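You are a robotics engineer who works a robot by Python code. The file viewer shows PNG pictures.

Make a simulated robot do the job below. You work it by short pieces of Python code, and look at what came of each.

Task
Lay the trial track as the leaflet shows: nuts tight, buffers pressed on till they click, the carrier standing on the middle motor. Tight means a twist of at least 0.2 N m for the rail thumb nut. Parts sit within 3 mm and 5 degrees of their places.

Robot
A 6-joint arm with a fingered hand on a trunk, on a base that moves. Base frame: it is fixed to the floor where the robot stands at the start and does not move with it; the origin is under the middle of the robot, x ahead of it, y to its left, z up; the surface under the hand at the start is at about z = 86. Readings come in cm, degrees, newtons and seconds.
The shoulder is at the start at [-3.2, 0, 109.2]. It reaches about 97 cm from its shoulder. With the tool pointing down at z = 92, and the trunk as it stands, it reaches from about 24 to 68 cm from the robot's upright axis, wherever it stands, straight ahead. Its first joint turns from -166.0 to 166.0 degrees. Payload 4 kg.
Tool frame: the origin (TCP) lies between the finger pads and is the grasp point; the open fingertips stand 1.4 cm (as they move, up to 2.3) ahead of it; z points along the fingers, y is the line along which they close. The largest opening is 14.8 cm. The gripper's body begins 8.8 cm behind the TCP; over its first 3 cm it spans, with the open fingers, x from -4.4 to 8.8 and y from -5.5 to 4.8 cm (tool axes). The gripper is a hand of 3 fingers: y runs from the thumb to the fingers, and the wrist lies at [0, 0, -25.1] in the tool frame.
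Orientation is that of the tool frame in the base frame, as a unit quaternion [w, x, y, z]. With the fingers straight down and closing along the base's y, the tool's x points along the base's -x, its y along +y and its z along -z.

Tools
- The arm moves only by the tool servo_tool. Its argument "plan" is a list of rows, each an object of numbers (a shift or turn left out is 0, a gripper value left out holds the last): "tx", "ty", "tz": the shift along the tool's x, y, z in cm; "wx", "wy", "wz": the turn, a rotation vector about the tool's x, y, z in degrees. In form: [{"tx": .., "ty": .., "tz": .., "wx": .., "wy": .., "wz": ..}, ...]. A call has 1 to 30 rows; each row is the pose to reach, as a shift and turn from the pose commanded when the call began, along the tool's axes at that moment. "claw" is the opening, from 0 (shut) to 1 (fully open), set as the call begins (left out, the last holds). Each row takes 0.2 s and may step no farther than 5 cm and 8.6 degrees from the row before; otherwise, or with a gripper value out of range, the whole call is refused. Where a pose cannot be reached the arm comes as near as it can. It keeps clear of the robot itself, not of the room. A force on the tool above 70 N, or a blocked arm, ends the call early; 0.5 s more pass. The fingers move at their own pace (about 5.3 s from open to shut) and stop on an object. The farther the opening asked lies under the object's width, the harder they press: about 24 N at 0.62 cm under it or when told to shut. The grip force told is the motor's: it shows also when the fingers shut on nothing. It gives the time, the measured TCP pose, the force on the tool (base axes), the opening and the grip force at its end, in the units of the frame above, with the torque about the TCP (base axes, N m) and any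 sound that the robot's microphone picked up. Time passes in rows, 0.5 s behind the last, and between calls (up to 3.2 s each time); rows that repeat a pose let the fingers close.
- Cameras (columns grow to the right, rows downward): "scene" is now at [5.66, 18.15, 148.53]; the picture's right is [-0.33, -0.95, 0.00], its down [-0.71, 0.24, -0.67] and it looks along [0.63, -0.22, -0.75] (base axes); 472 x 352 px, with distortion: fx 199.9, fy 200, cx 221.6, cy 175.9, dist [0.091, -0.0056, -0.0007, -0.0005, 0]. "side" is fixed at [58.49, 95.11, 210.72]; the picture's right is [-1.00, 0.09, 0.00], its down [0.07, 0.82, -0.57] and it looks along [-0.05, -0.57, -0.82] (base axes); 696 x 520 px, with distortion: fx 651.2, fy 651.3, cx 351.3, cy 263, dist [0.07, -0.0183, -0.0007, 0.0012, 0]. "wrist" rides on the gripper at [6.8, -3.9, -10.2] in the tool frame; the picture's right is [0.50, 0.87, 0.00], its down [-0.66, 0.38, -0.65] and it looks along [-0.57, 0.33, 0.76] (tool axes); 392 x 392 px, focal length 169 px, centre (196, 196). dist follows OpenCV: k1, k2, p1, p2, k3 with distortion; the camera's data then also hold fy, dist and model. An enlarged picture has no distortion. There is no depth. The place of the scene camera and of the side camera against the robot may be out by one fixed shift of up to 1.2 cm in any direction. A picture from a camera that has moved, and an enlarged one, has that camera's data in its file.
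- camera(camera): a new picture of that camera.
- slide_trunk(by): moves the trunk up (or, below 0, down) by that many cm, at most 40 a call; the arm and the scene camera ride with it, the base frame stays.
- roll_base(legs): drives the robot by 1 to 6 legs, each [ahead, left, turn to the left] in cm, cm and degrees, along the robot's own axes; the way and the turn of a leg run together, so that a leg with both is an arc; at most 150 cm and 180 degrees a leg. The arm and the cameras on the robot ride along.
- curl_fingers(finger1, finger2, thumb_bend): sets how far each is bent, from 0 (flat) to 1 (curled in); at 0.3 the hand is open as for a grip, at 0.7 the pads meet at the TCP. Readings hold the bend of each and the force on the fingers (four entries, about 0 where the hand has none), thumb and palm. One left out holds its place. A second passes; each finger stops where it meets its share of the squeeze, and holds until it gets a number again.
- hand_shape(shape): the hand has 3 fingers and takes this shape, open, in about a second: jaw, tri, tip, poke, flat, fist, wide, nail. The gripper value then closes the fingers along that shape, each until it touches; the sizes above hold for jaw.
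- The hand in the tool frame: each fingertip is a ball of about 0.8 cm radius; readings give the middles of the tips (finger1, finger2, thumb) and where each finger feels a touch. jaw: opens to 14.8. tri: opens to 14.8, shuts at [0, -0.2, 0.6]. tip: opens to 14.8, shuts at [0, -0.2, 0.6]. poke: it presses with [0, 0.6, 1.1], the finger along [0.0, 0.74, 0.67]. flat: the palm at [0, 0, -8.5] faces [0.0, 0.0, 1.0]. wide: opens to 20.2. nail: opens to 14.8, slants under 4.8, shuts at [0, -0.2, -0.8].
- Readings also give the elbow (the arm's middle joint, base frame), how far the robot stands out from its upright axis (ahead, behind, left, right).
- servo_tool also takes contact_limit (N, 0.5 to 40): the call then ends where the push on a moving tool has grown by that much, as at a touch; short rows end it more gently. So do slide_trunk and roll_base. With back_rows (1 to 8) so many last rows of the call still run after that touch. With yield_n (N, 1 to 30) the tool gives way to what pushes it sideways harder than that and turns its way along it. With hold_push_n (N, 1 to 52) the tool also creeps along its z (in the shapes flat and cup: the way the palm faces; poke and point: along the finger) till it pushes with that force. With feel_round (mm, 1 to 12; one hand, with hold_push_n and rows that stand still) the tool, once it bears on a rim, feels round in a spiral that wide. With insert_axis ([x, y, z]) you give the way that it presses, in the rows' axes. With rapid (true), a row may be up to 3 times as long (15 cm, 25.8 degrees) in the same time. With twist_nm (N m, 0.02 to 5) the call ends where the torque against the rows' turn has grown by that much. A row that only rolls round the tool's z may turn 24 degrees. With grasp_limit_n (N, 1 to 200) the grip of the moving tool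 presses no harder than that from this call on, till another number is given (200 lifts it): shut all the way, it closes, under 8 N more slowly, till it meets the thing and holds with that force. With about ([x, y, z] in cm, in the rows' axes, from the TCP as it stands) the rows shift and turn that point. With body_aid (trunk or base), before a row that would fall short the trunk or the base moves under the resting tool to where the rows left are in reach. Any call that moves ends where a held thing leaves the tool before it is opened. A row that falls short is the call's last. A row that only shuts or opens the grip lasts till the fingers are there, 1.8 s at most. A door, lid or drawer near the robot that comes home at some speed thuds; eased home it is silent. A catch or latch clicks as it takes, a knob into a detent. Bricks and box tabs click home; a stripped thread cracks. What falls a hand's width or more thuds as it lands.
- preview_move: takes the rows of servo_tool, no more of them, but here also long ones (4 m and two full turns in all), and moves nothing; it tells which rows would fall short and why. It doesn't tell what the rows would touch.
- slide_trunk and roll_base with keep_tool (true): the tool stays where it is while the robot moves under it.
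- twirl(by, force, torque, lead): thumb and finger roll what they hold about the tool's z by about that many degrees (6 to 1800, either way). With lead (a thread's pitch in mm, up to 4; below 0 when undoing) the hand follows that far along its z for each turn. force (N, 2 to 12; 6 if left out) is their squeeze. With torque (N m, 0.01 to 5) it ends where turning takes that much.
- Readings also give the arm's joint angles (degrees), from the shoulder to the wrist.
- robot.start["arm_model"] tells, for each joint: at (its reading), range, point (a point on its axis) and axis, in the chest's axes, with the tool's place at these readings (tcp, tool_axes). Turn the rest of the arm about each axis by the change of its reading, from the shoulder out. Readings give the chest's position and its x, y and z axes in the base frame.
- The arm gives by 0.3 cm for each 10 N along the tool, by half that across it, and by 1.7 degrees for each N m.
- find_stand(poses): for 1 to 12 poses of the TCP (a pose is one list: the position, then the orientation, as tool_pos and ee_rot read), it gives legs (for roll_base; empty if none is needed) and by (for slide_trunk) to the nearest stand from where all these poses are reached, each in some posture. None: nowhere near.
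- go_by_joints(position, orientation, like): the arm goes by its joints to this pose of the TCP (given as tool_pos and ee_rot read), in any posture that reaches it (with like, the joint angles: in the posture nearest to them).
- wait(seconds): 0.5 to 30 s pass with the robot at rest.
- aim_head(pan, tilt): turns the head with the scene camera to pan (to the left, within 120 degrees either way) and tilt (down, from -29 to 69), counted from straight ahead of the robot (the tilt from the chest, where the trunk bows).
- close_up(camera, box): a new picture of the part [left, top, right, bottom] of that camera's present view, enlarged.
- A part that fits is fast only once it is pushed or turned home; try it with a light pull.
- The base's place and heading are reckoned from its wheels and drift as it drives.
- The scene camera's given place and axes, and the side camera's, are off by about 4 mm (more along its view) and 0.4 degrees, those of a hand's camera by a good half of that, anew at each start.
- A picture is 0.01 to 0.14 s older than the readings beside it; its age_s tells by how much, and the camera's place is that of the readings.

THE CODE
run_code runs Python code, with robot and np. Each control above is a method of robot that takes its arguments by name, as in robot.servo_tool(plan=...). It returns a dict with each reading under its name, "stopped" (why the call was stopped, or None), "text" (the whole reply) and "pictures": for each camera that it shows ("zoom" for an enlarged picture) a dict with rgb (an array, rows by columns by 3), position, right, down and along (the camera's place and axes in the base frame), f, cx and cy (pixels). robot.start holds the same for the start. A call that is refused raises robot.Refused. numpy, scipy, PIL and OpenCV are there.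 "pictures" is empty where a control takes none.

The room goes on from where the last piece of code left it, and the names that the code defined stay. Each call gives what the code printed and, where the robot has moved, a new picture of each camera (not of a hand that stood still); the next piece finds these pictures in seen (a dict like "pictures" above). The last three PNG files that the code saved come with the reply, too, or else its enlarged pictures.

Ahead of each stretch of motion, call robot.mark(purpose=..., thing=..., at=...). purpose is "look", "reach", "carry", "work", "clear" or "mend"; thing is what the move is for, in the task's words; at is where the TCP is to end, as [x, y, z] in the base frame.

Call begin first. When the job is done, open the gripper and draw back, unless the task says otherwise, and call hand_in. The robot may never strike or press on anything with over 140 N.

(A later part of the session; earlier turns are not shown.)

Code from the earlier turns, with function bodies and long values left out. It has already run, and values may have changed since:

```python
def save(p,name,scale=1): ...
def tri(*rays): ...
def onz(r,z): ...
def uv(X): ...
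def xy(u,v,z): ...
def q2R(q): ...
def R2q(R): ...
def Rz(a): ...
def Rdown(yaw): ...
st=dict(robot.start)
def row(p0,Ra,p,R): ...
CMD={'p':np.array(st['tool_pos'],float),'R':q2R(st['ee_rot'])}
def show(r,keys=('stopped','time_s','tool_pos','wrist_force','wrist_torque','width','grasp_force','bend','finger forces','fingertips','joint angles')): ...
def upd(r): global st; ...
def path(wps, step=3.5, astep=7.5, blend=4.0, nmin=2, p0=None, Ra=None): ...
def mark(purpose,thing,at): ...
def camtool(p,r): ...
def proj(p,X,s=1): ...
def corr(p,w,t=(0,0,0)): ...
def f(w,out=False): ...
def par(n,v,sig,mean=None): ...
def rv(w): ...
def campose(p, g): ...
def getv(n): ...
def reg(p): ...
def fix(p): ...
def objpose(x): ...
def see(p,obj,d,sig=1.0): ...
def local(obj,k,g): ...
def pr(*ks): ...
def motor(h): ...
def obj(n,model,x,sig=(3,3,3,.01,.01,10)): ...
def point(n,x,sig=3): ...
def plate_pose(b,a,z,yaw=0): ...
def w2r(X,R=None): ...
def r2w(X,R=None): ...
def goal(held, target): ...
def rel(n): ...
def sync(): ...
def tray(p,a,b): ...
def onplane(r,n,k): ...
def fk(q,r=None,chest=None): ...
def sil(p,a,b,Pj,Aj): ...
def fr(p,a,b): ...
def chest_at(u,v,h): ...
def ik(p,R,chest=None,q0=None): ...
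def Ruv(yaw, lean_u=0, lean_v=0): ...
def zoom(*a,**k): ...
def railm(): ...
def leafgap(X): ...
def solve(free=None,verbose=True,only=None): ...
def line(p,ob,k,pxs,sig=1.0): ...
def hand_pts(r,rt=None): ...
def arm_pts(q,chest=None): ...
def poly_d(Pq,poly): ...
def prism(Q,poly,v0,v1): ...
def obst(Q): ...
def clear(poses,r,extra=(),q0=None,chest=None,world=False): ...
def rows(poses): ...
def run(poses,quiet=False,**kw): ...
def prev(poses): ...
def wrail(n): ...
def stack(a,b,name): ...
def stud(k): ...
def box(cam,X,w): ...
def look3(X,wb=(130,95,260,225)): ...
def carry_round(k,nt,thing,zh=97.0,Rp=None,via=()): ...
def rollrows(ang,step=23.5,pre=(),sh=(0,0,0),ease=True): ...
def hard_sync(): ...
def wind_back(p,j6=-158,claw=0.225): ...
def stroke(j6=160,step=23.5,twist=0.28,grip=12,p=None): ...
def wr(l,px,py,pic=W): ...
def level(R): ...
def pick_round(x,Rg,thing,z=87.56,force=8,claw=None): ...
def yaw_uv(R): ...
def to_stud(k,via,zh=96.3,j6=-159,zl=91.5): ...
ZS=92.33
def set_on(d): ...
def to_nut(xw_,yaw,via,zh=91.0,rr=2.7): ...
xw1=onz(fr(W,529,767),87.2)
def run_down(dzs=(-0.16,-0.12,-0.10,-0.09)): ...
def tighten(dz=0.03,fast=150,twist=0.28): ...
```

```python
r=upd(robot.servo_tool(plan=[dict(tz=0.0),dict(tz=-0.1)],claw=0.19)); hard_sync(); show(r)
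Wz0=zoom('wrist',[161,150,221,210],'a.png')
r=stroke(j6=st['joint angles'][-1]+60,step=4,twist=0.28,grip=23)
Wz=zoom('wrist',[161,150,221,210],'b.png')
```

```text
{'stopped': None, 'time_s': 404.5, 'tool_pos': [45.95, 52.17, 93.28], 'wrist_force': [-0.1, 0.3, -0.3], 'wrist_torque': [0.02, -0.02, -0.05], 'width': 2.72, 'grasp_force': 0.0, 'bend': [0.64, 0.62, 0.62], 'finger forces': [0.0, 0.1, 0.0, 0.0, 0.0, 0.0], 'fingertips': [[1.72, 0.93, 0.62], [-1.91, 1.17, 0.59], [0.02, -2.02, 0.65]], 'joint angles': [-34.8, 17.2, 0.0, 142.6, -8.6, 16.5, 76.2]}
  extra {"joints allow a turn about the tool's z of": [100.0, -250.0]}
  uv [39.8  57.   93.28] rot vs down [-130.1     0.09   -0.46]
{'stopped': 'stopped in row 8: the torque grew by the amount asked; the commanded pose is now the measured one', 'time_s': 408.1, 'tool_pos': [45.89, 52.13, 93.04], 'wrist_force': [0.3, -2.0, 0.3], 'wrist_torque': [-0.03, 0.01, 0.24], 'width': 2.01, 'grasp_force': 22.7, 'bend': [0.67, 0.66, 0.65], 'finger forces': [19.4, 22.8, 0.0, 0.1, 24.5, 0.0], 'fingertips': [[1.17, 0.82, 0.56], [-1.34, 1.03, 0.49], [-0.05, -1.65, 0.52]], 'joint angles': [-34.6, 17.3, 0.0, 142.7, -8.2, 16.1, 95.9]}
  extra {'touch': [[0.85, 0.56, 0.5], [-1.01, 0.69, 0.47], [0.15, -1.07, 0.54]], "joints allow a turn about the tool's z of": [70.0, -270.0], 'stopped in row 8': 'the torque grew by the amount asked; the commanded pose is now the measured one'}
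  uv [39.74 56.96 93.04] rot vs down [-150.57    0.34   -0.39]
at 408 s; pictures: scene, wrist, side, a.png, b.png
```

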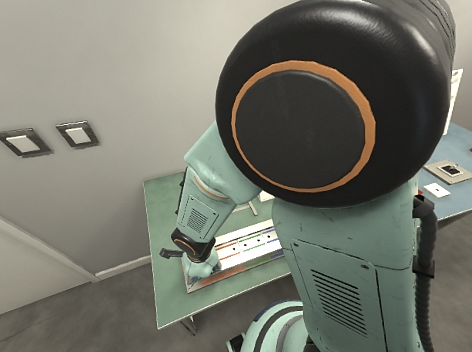

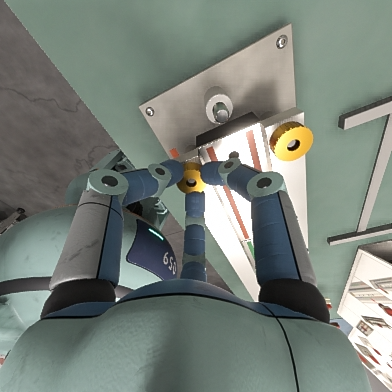

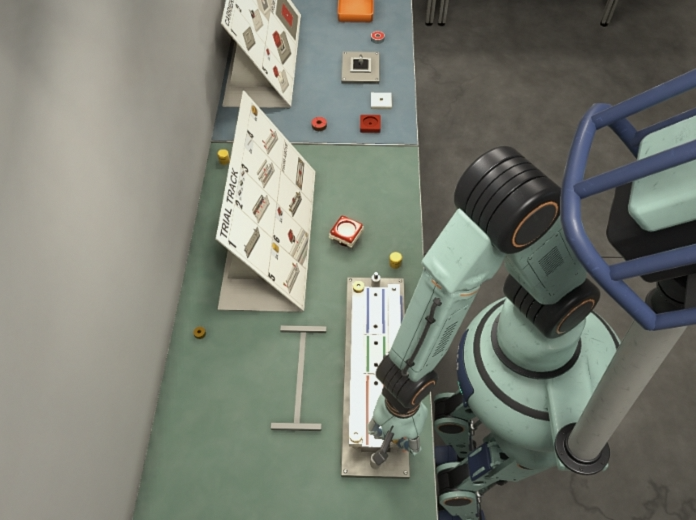

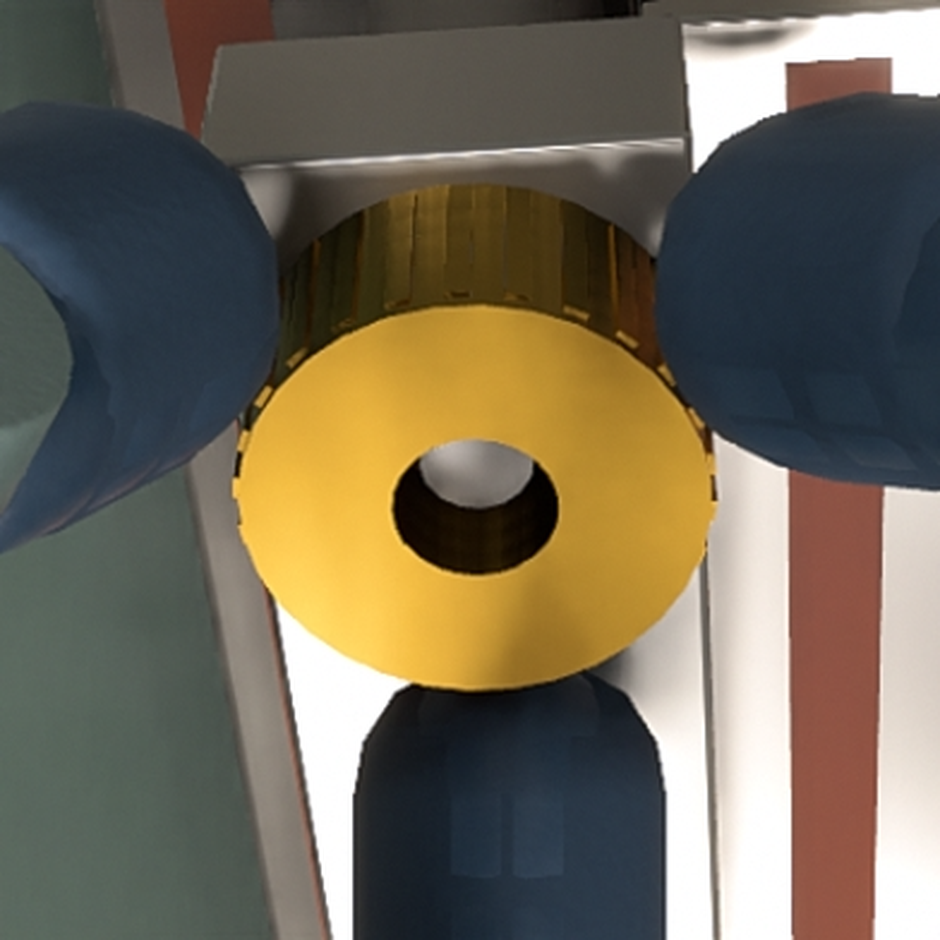

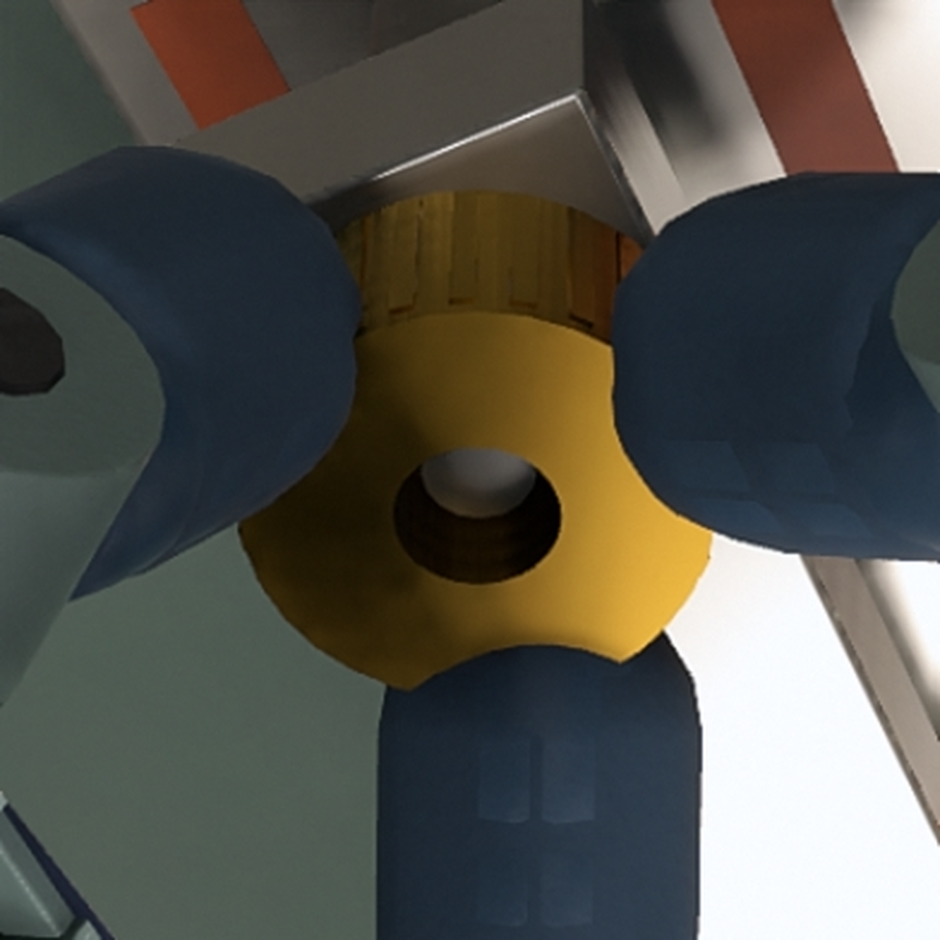

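```python
r=stroke(j6=st['joint angles'][-1]+14,step=3.5,twist=0.11,grip=23)
Wz=zoom('wrist',[161,150,221,210],'b.png')
```

```text
{'stopped': 'stopped in row 4: the torque grew by the amount asked; the commanded pose is now the measured one', 'time_s': 409.6, 'tool_pos': [45.94, 51.86, 93.2], 'wrist_force': [-0.4, -1.0, 0.5], 'wrist_torque': [0.03, 0.02, 0.29], 'width': 1.94, 'grasp_force': 22.8, 'bend': [0.67, 0.66, 0.65], 'finger forces': [19.0, 22.7, 0.1, 0.1, 26.5, 0.0], 'fingertips': [[1.27, 0.76, 0.53], [-1.28, 0.99, 0.49], [-0.04, -1.69, 0.5]], 'joint angles': [-34.4, 17.3, 0.0, 142.7, -7.8, 16.1, 103.9]}
  extra {'touch': [[0.9, 0.52, 0.47], [-1.01, 0.69, 0.48], [0.16, -1.2, 0.4]], "joints allow a turn about the tool's z of": [70.0, -280.0], 'stopped in row 4': 'the torque grew by the amount asked; the commanded pose is now the measured one'}
  uv [39.82 56.69 93.2 ] rot vs down [-159.02    0.4    -0.28]
at 410 s; pictures: scene, wrist, side, b.png
```

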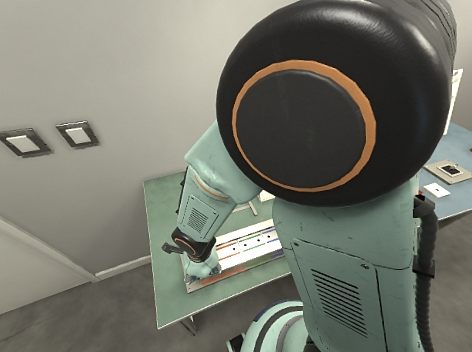

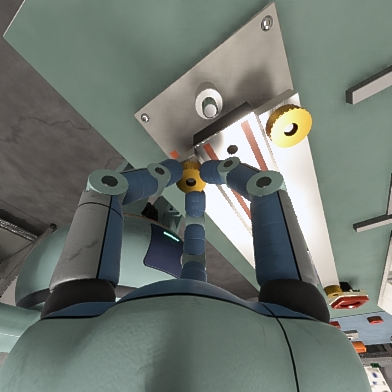

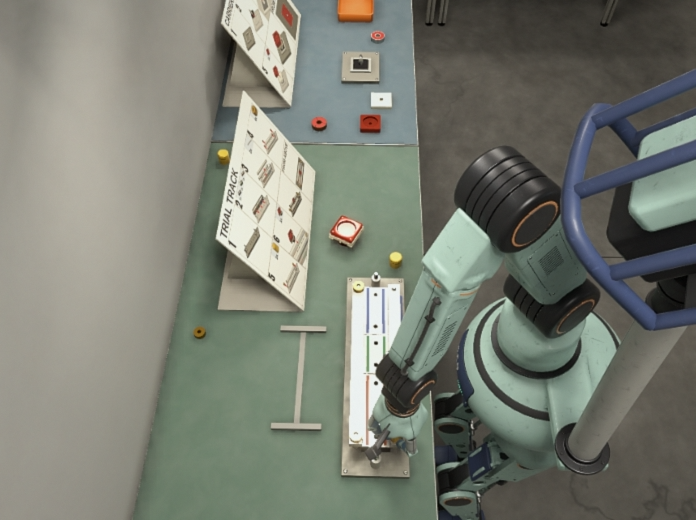

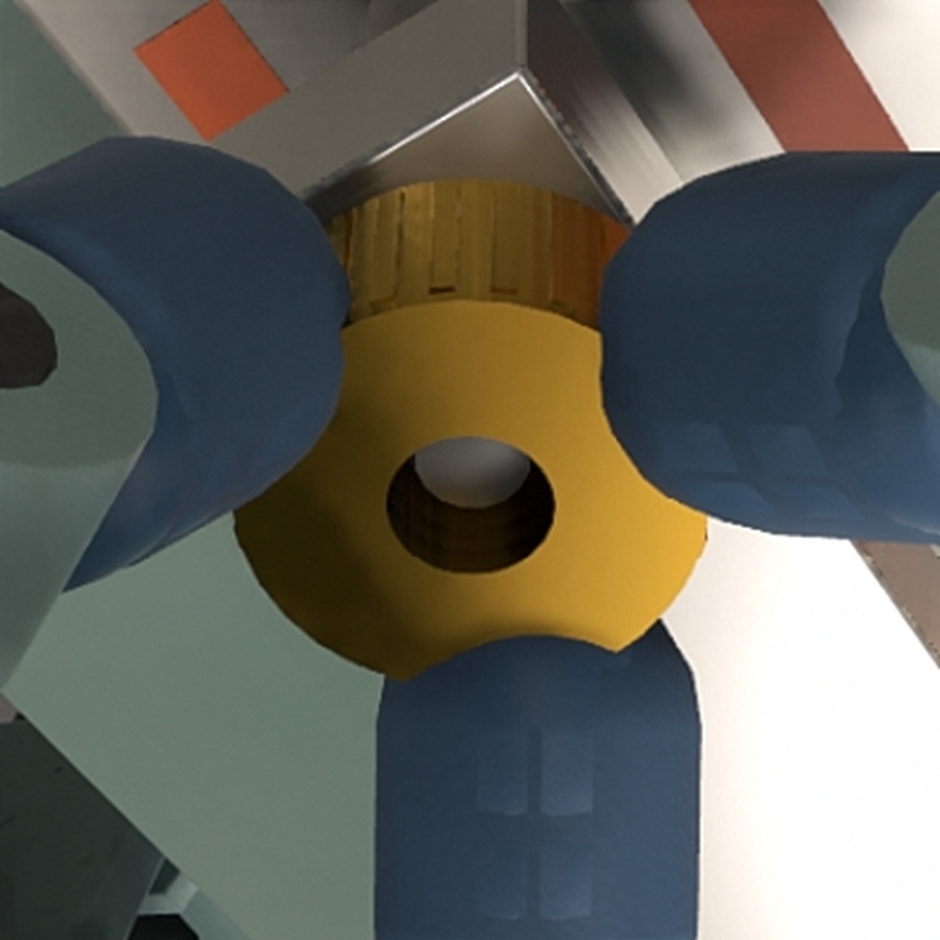

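```python
hard_sync()
ps,xn,Rg,ok=to_nut(xw1,-85,[((76,36,95),1.0)],rr=2.6)
if ok:
    mark('reach','rail thumb nut',np.r_[xn[:2],87.5])
    r=run([(CMD['p'],CMD['R'])]+ps,claw=0.245); sync()
    W,S,C=look3(r2w(xn)); print(proj(fix(W),r2w(xn),2.4))
```

```text
67.5721839116968 18 {'leaf': (4.47, 'forearm', 17), 'prop': (11.74, 'body', 17), 'foot': (6.38, 'finger', 17), 'wall': (2.88, 'body', 17), 'leaf2': (66.76, 'knuckle', 17)} [  5.71  59.95   0.    54.62   0.47  61.19 -11.42]
every row is in reach
{'stopped': None, 'time_s': 414.4, 'tool_pos': [84.44, 22.62, 90.91], 'wrist_force': [-1.1, 0.1, -0.5], 'wrist_torque': [0.01, -0.02, -0.02], 'width': 3.83, 'grasp_force': 0.1, 'bend': [0.61, 0.6, 0.6], 'finger forces': [0.0, 0.1, 0.1, 0.1, 0.1, 0.0], 'fingertips': [[2.24, 1.3, 0.55], [-2.3, 1.28, 0.46], [-0.02, -2.67, 0.59]], 'joint angles': [6.1, 59.8, 0.0, 55.4, 0.3, 60.7, -10.8]}
  extra {"joints allow a turn about the tool's z of": [180.0, -160.0]}
  uv [81.36 31.96 90.91] rot vs down [-92.27  -0.08   0.24]
[485.97 454.39]
at 414 s; pictures: scene, wrist, side, a.png, b.png, c.png
```

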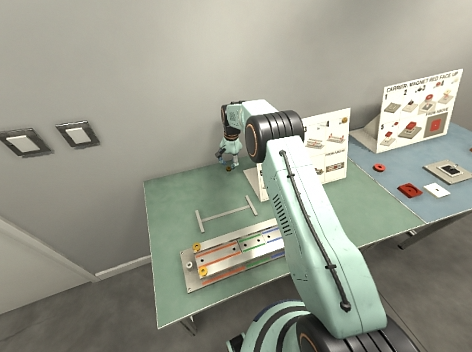

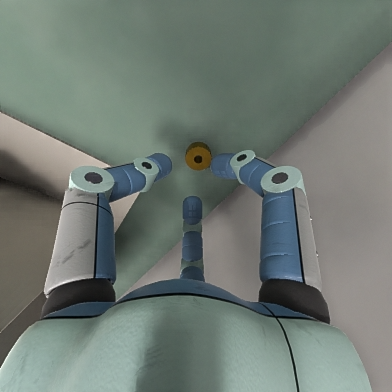

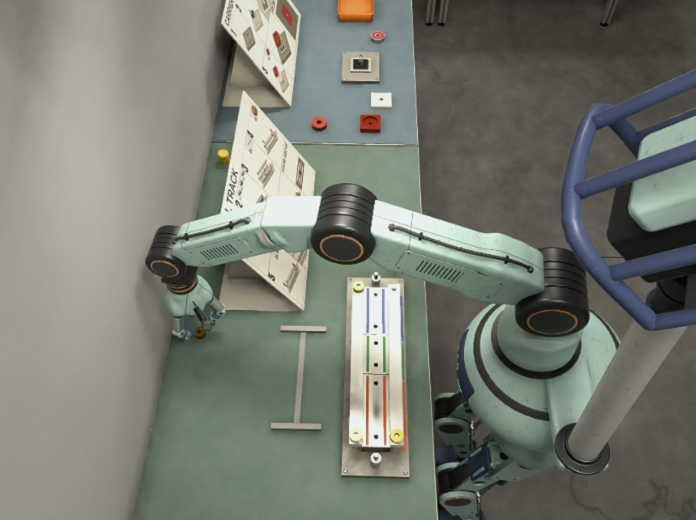

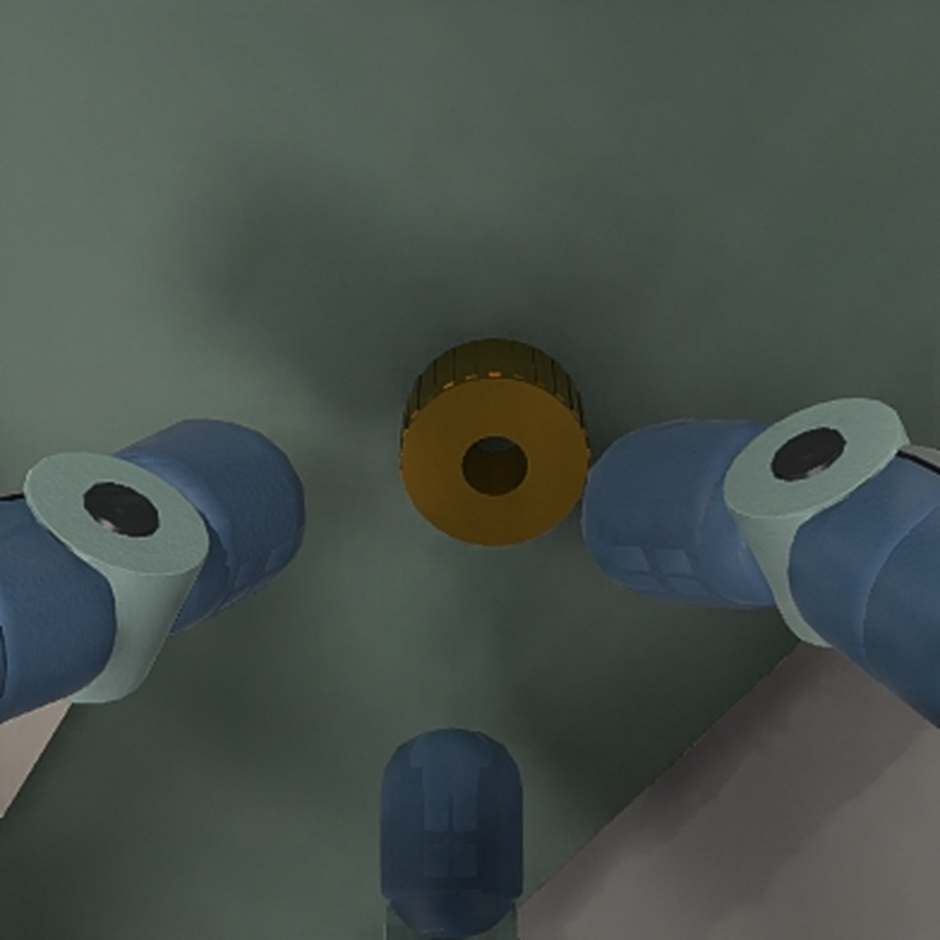

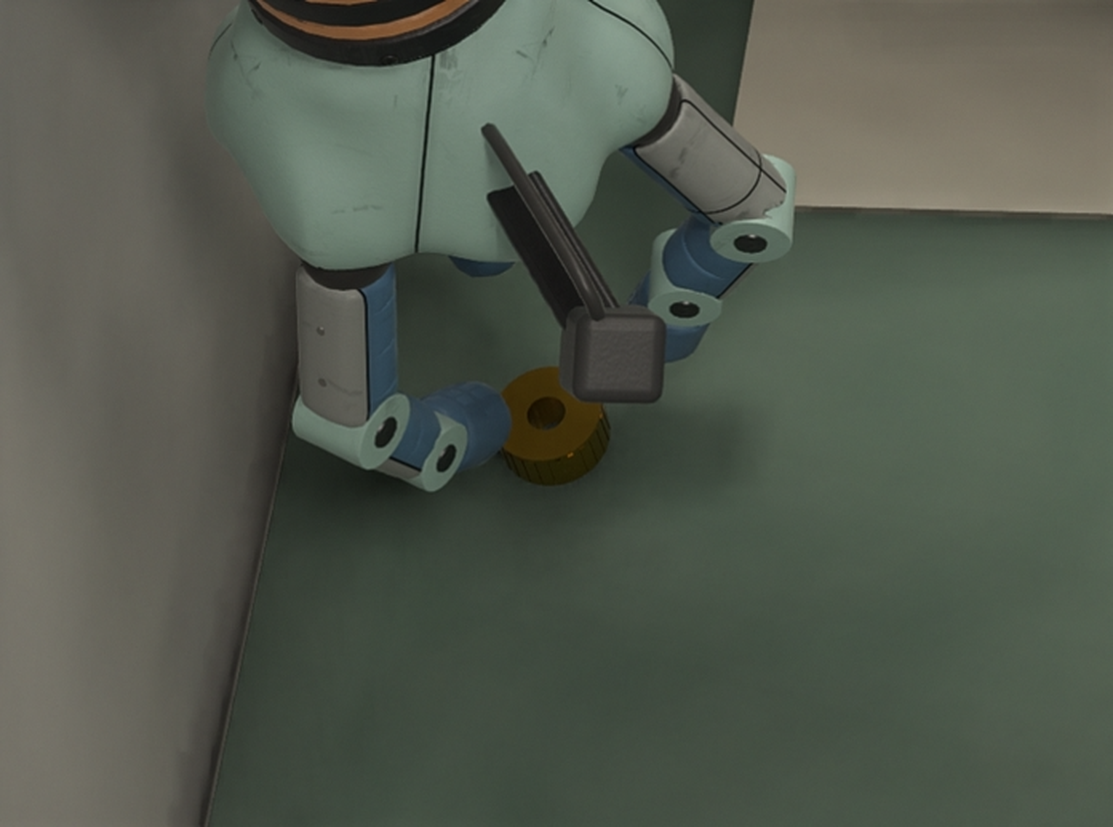

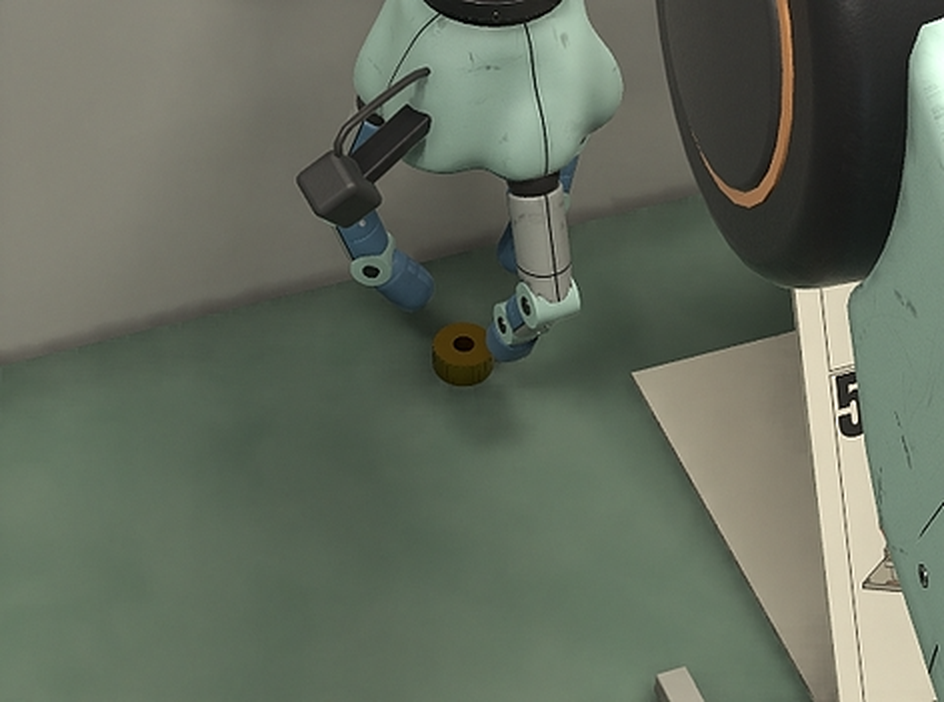

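```python
xw=onz(fr(W,494.5,466),87.2); print(uv(xw))
r=pick_round(w2r(xw),Ruv(-85),'rail thumb nut',force=9)
W=zoom('wrist',[130,95,260,225],'a.png')
if r:
    ps,ok,s_=to_stud('snR',[((72,35.3,95),0.1),((58,34,96.7),0.5)],zh=96.7,zl=90.5)
    yl=yaw_uv(ps[-1][1])
    t_=robot.preview_move(plan=rows(ps[::3]+[ps[-1]]+[(np.r_[s_[:2],93.0],Ruv(yl-a)) for a in range(0,321,40)]))['text'].split('\nfingertips')[0]; print(t_)
```

```text
[81.83 33.07 87.2 ]
{'stopped': None, 'time_s': 416.4, 'tool_pos': [84.68, 23.18, 87.68], 'wrist_force': [-0.2, 0.2, 0.1], 'wrist_torque': [0.02, 0.04, -0.03], 'width': 3.83, 'grasp_force': 0.1, 'bend': [0.61, 0.6, 0.6], 'finger forces': [0.0, 0.0, 0.1, 0.0, 0.1, 0.0], 'fingertips': [[2.24, 1.3, 0.55], [-2.3, 1.28, 0.46], [-0.02, -2.67, 0.59]], 'joint angles': [5.7, 62.9, 0.0, 54.6, 0.6, 58.0, -11.4]}
  extra {"joints allow a turn about the tool's z of": [180.0, -160.0]}
  uv [81.54 32.55 87.68] rot vs down [-91.54  -0.    -0.16]
{'stopped': None, 'time_s': 418.0, 'tool_pos': [84.67, 23.18, 87.68], 'wrist_force': [0.3, -0.6, -0.8], 'wrist_torque': [0.0, 0.01, 0.01], 'width': 2.07, 'grasp_force': 6.2, 'bend': [0.65, 0.65, 0.65], 'finger forces': [5.0, 5.5, 0.0, 0.0, 5.1, 0.0], 'fingertips': [[1.47, 0.81, 0.44], [-1.63, 0.86, 0.53], [-0.01, -1.65, 0.47]], 'joint angles': [5.7, 62.9, 0.0, 54.7, 0.6, 58.0, -11.4]}
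  extra {'mean force': [-0.08, -0.06, 0.05], 'touch': [[0.89, 0.7, 0.51], [-1.1, 0.61, 0.51], [-0.06, -0.99, 0.41]], "joints allow a turn about the tool's z of": [180.0, -160.0]}
  uv [81.53 32.54 87.68] rot vs down [-91.54  -0.08  -0.24]
113.57080259923602 19 {'leaf': (3.45, 'body', 5), 'prop': (11.25, 'body', 2), 'foot': (5.52, 'finger', 0), 'wall': (2.69, 'body', 0), 'leaf2': (64.72, 'knuckle', 18)} [  32.87   10.16    0.    142.84    5.78   23.54 -157.19]
every row is in reach
every row is in reach
at 418 s; pictures: scene, wrist, side, a.png
```

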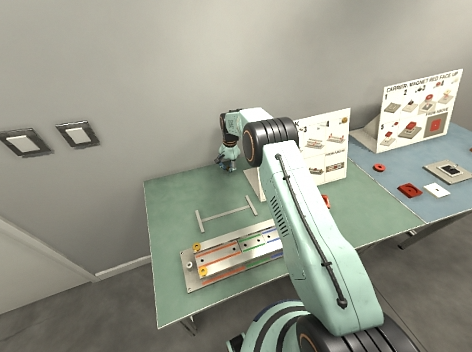

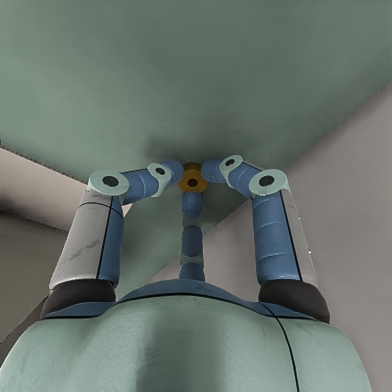

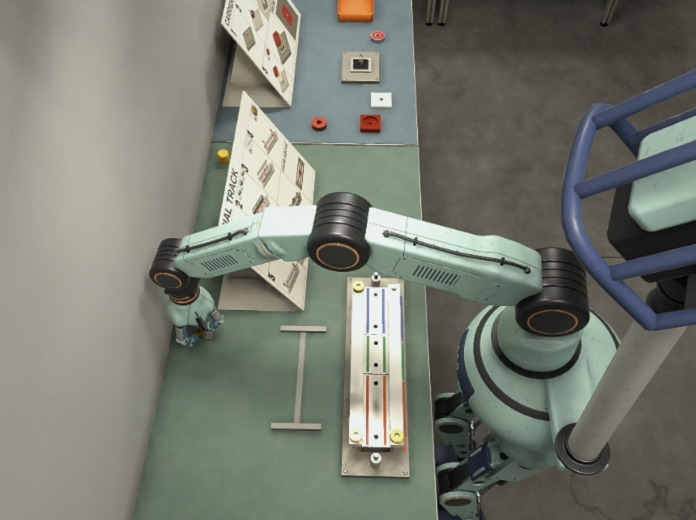

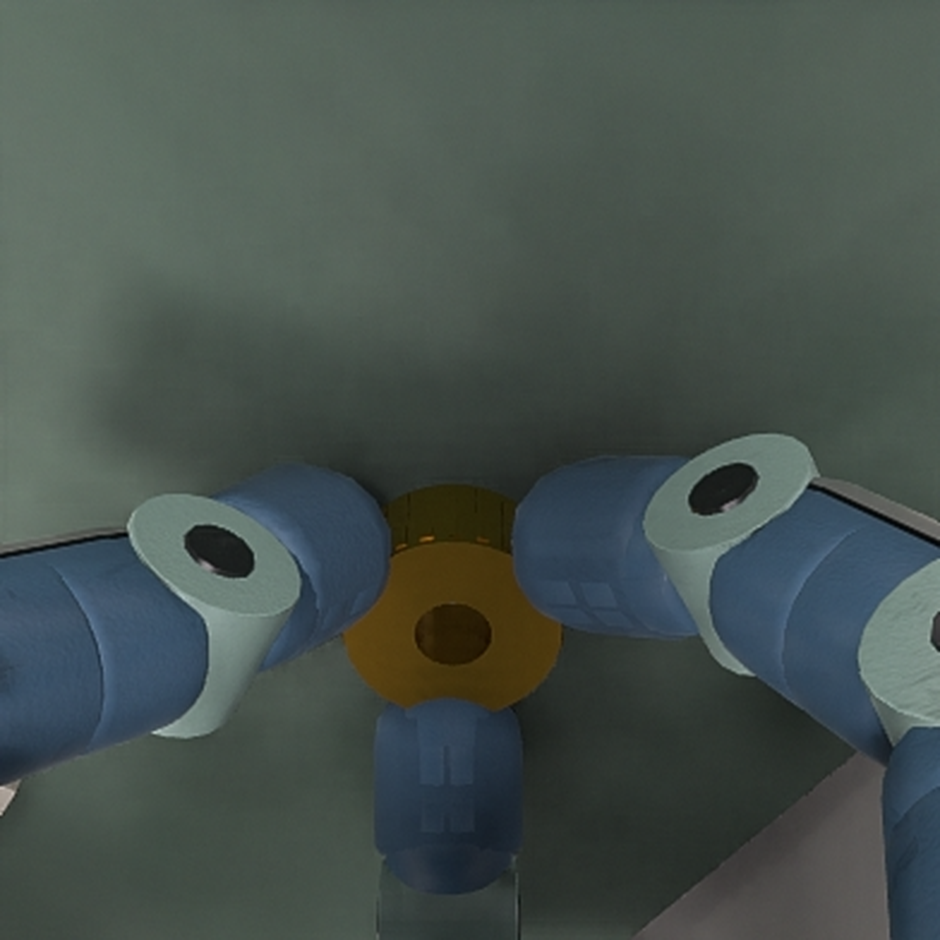

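```python
mark('carry','rail thumb nut',np.r_[s_[:2],93.7]); r=run(ps); sync()
W,S,C=look3(stud('snR')); print(proj(fix(W),stud('snR'),2.4))
```

```text
{'stopped': None, 'time_s': 422.3, 'tool_pos': [41.69, 19.12, 96.42], 'wrist_force': [-0.3, 0.4, -0.3], 'wrist_torque': [-0.03, -0.03, 0.01], 'width': 2.14, 'grasp_force': 6.9, 'bend': [0.65, 0.65, 0.65], 'finger forces': [4.5, 5.7, 0.0, 0.0, 4.8, 0.1], 'fingertips': [[1.47, 0.81, 0.44], [-1.63, 0.86, 0.53], [-0.01, -1.65, 0.47]], 'joint angles': [33.2, 10.3, 0.0, 143.5, 6.6, 22.5, -158.4]}
  extra {'touch': [[0.86, 0.73, 0.49], [-1.1, 0.68, 0.55], [-0.08, -0.95, 0.5]], "joints allow a turn about the tool's z of": [330.0, -10.0]}
  uv [39.28 23.68 96.42] rot vs down [22.15  0.18 -0.32]
[434.96 464.63]
at 422 s; pictures: scene, wrist, side, a.png, b.png, c.png
```

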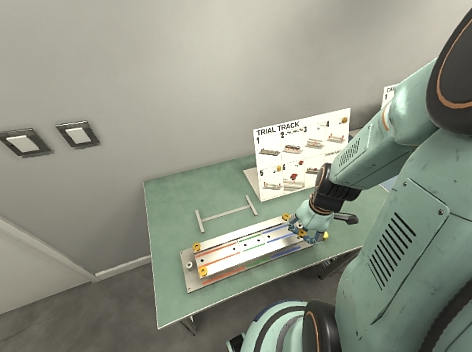

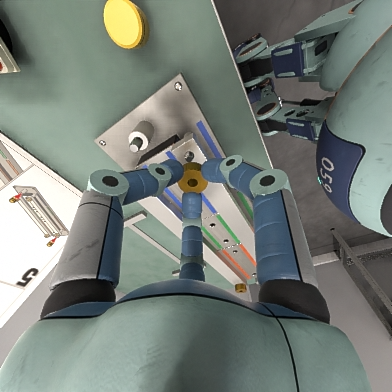

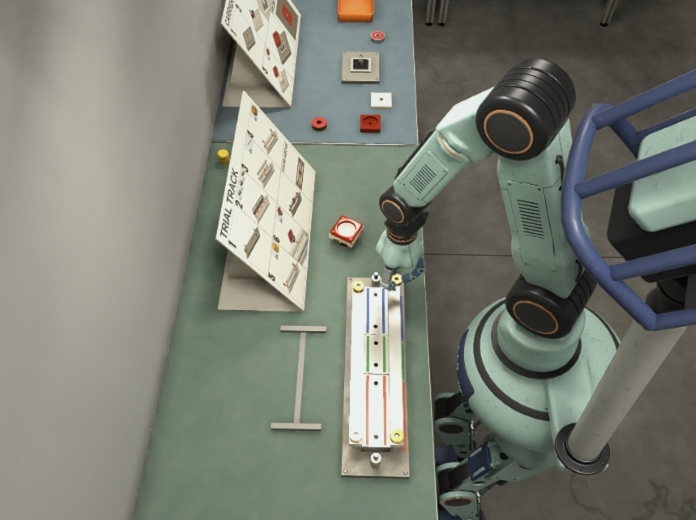

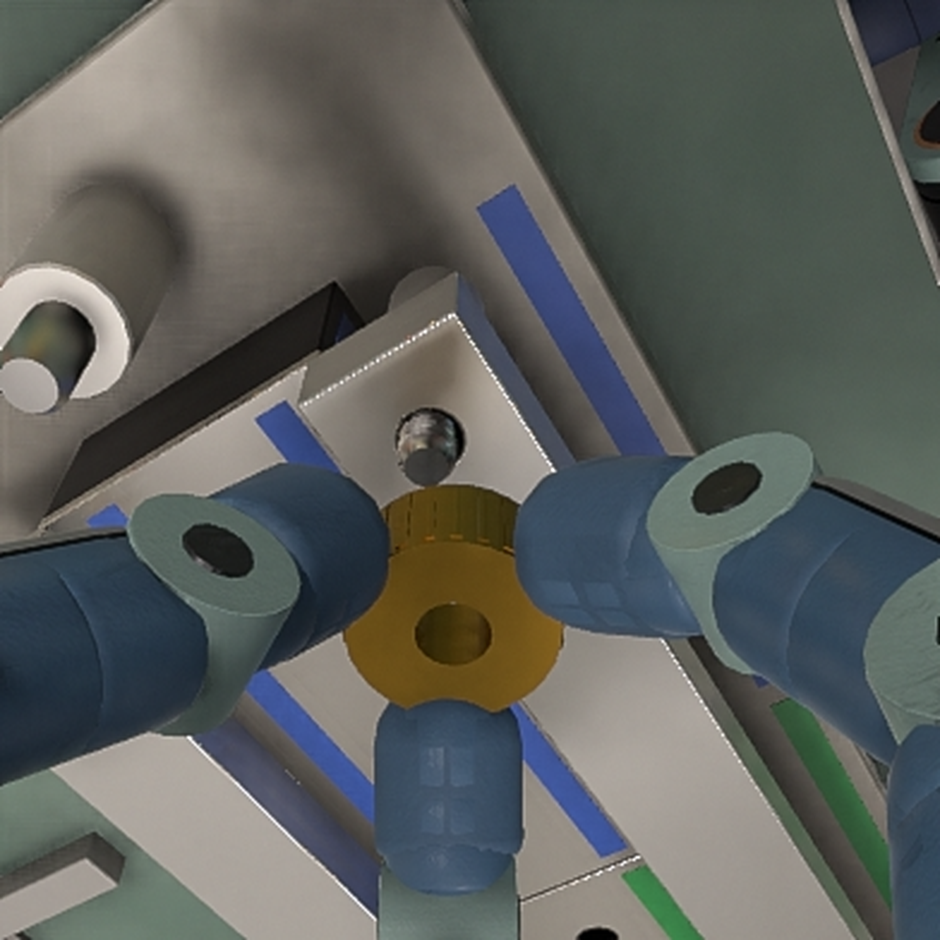

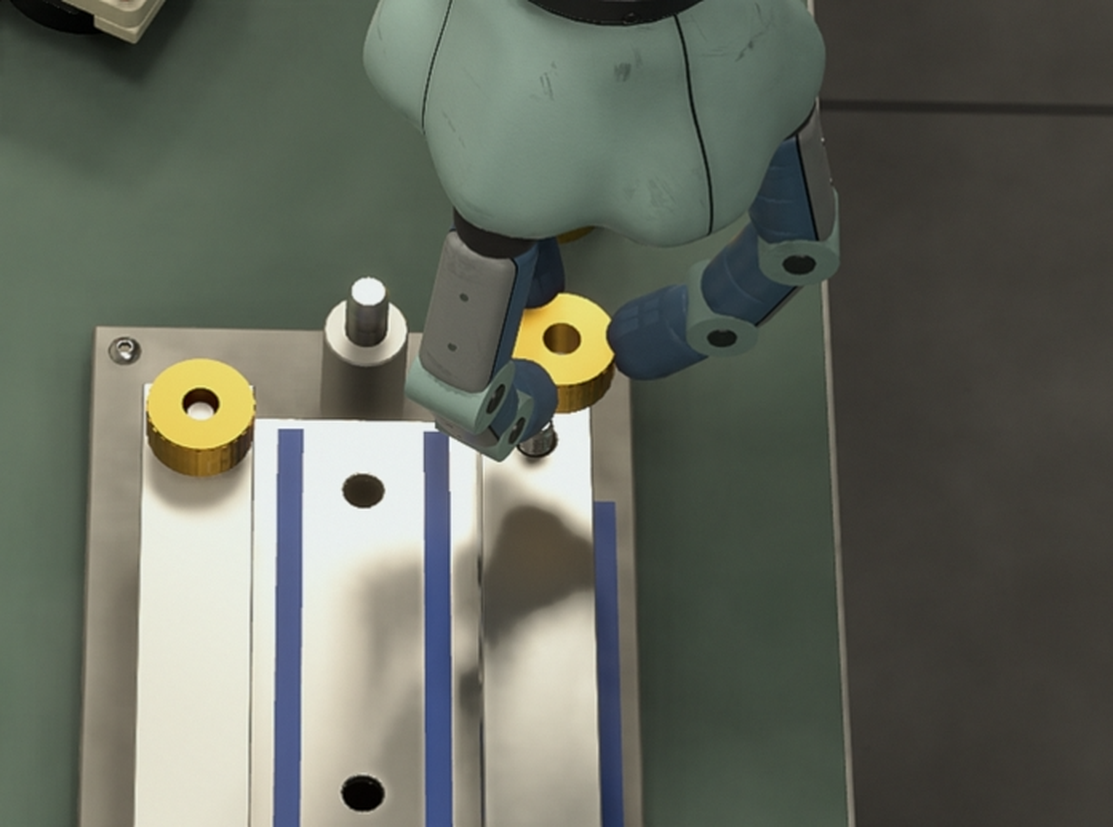

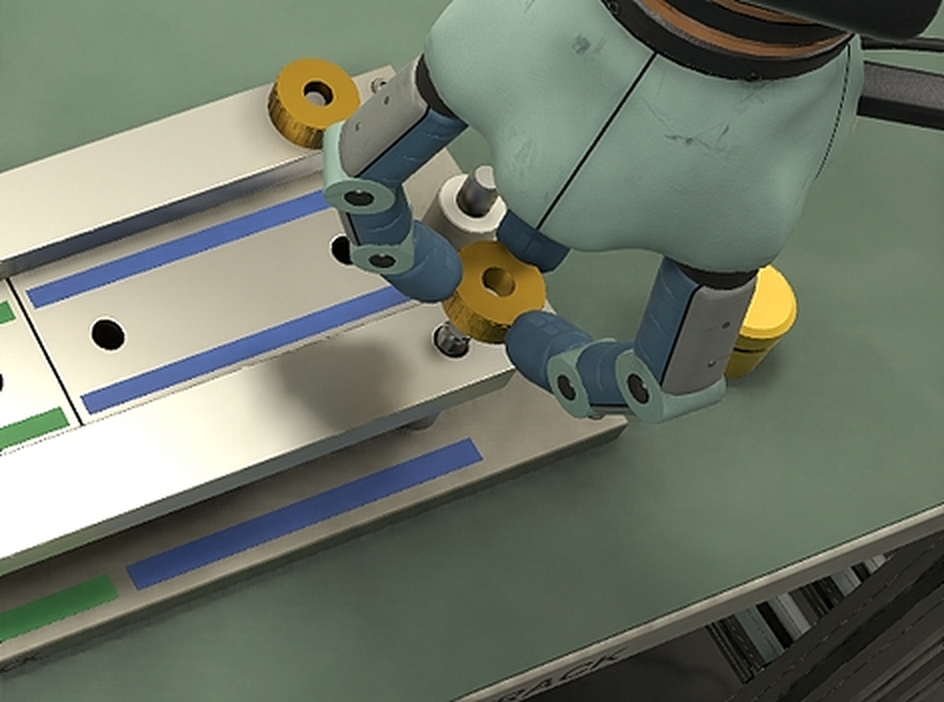

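```python
WB1=zoom('wrist',[95,0,155,60],'c.png')
nt=onplane(tray(W,453,634),[0,0,1],0.45); Rn=q2R(st['ee_rot']); nw=np.array(st['tool_pos'])+Rn@nt
sx=w2r(onz(fr(W,427,465),ZS)); dd=sx-nw; print(nt,'wrist',dd,sx,uv(r2w(sx)))
print('side',w2r(onz(fr(S,540,424),ZS))-w2r(onz(fr(S,562,339),nw[2])))
print('scene',w2r(onz(fr(C,456,332),ZS))-w2r(onz(fr(C,498,282),nw[2])))
print('post',uv(onz(fr(W,28,386),92.15)),uv(stud('bR')))
if np.linalg.norm(dd[:2])<0.6:
    r=set_on(dd)
    Wz=zoom('wrist',[161,150,221,210],'a.png'); Cz=zoom('scene',box('scene',w2r(stud('snR')),50),'b.png')
```

```text
[-0.08  0.14  0.45] wrist [ 0.26 -0.32 -3.64] [41.97 18.96 92.33] [39.74 23.86 92.33]
side [ 0.28 -0.11 -3.64]
scene [ 0.26 -0.08 -3.64]
post [43.6  20.31 92.15] [43.51 20.31 92.13]
{'stopped': "stopped in row 10: the force on the tool changed by as much as was asked; the commanded pose now lies on the row's line, as far along as the tool got", 'time_s': 425.0, 'tool_pos': [41.96, 18.89, 93.81], 'wrist_force': [0.7, 0.0, -1.6], 'wrist_torque': [-0.01, 0.04, -0.01], 'width': 2.12, 'grasp_force': 6.3, 'bend': [0.65, 0.65, 0.65], 'finger forces': [4.4, 5.1, 0.0, 0.1, 4.5, 0.1], 'fingertips': [[1.43, 0.79, 0.46], [-1.63, 0.86, 0.53], [-0.01, -1.65, 0.47]], 'joint angles': [32.9, 15.7, 0.0, 143.4, 8.2, 17.3, -159.7]}
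  extra {'touch': [[0.95, 0.72, 0.49], [-1.08, 0.62, 0.54], [-0.16, -1.01, 0.44]], "joints allow a turn about the tool's z of": [330.0, -10.0], 'stopped in row 10': "the force on the tool changed by as much as was asked; the commanded pose now lies on the row's line, as far along as the tool got"}
  uv [39.57 23.48 93.81] rot vs down [22.15  0.04 -0.23]
at 425 s; pictures: scene, wrist, side, c.png, a.png, b.png
```

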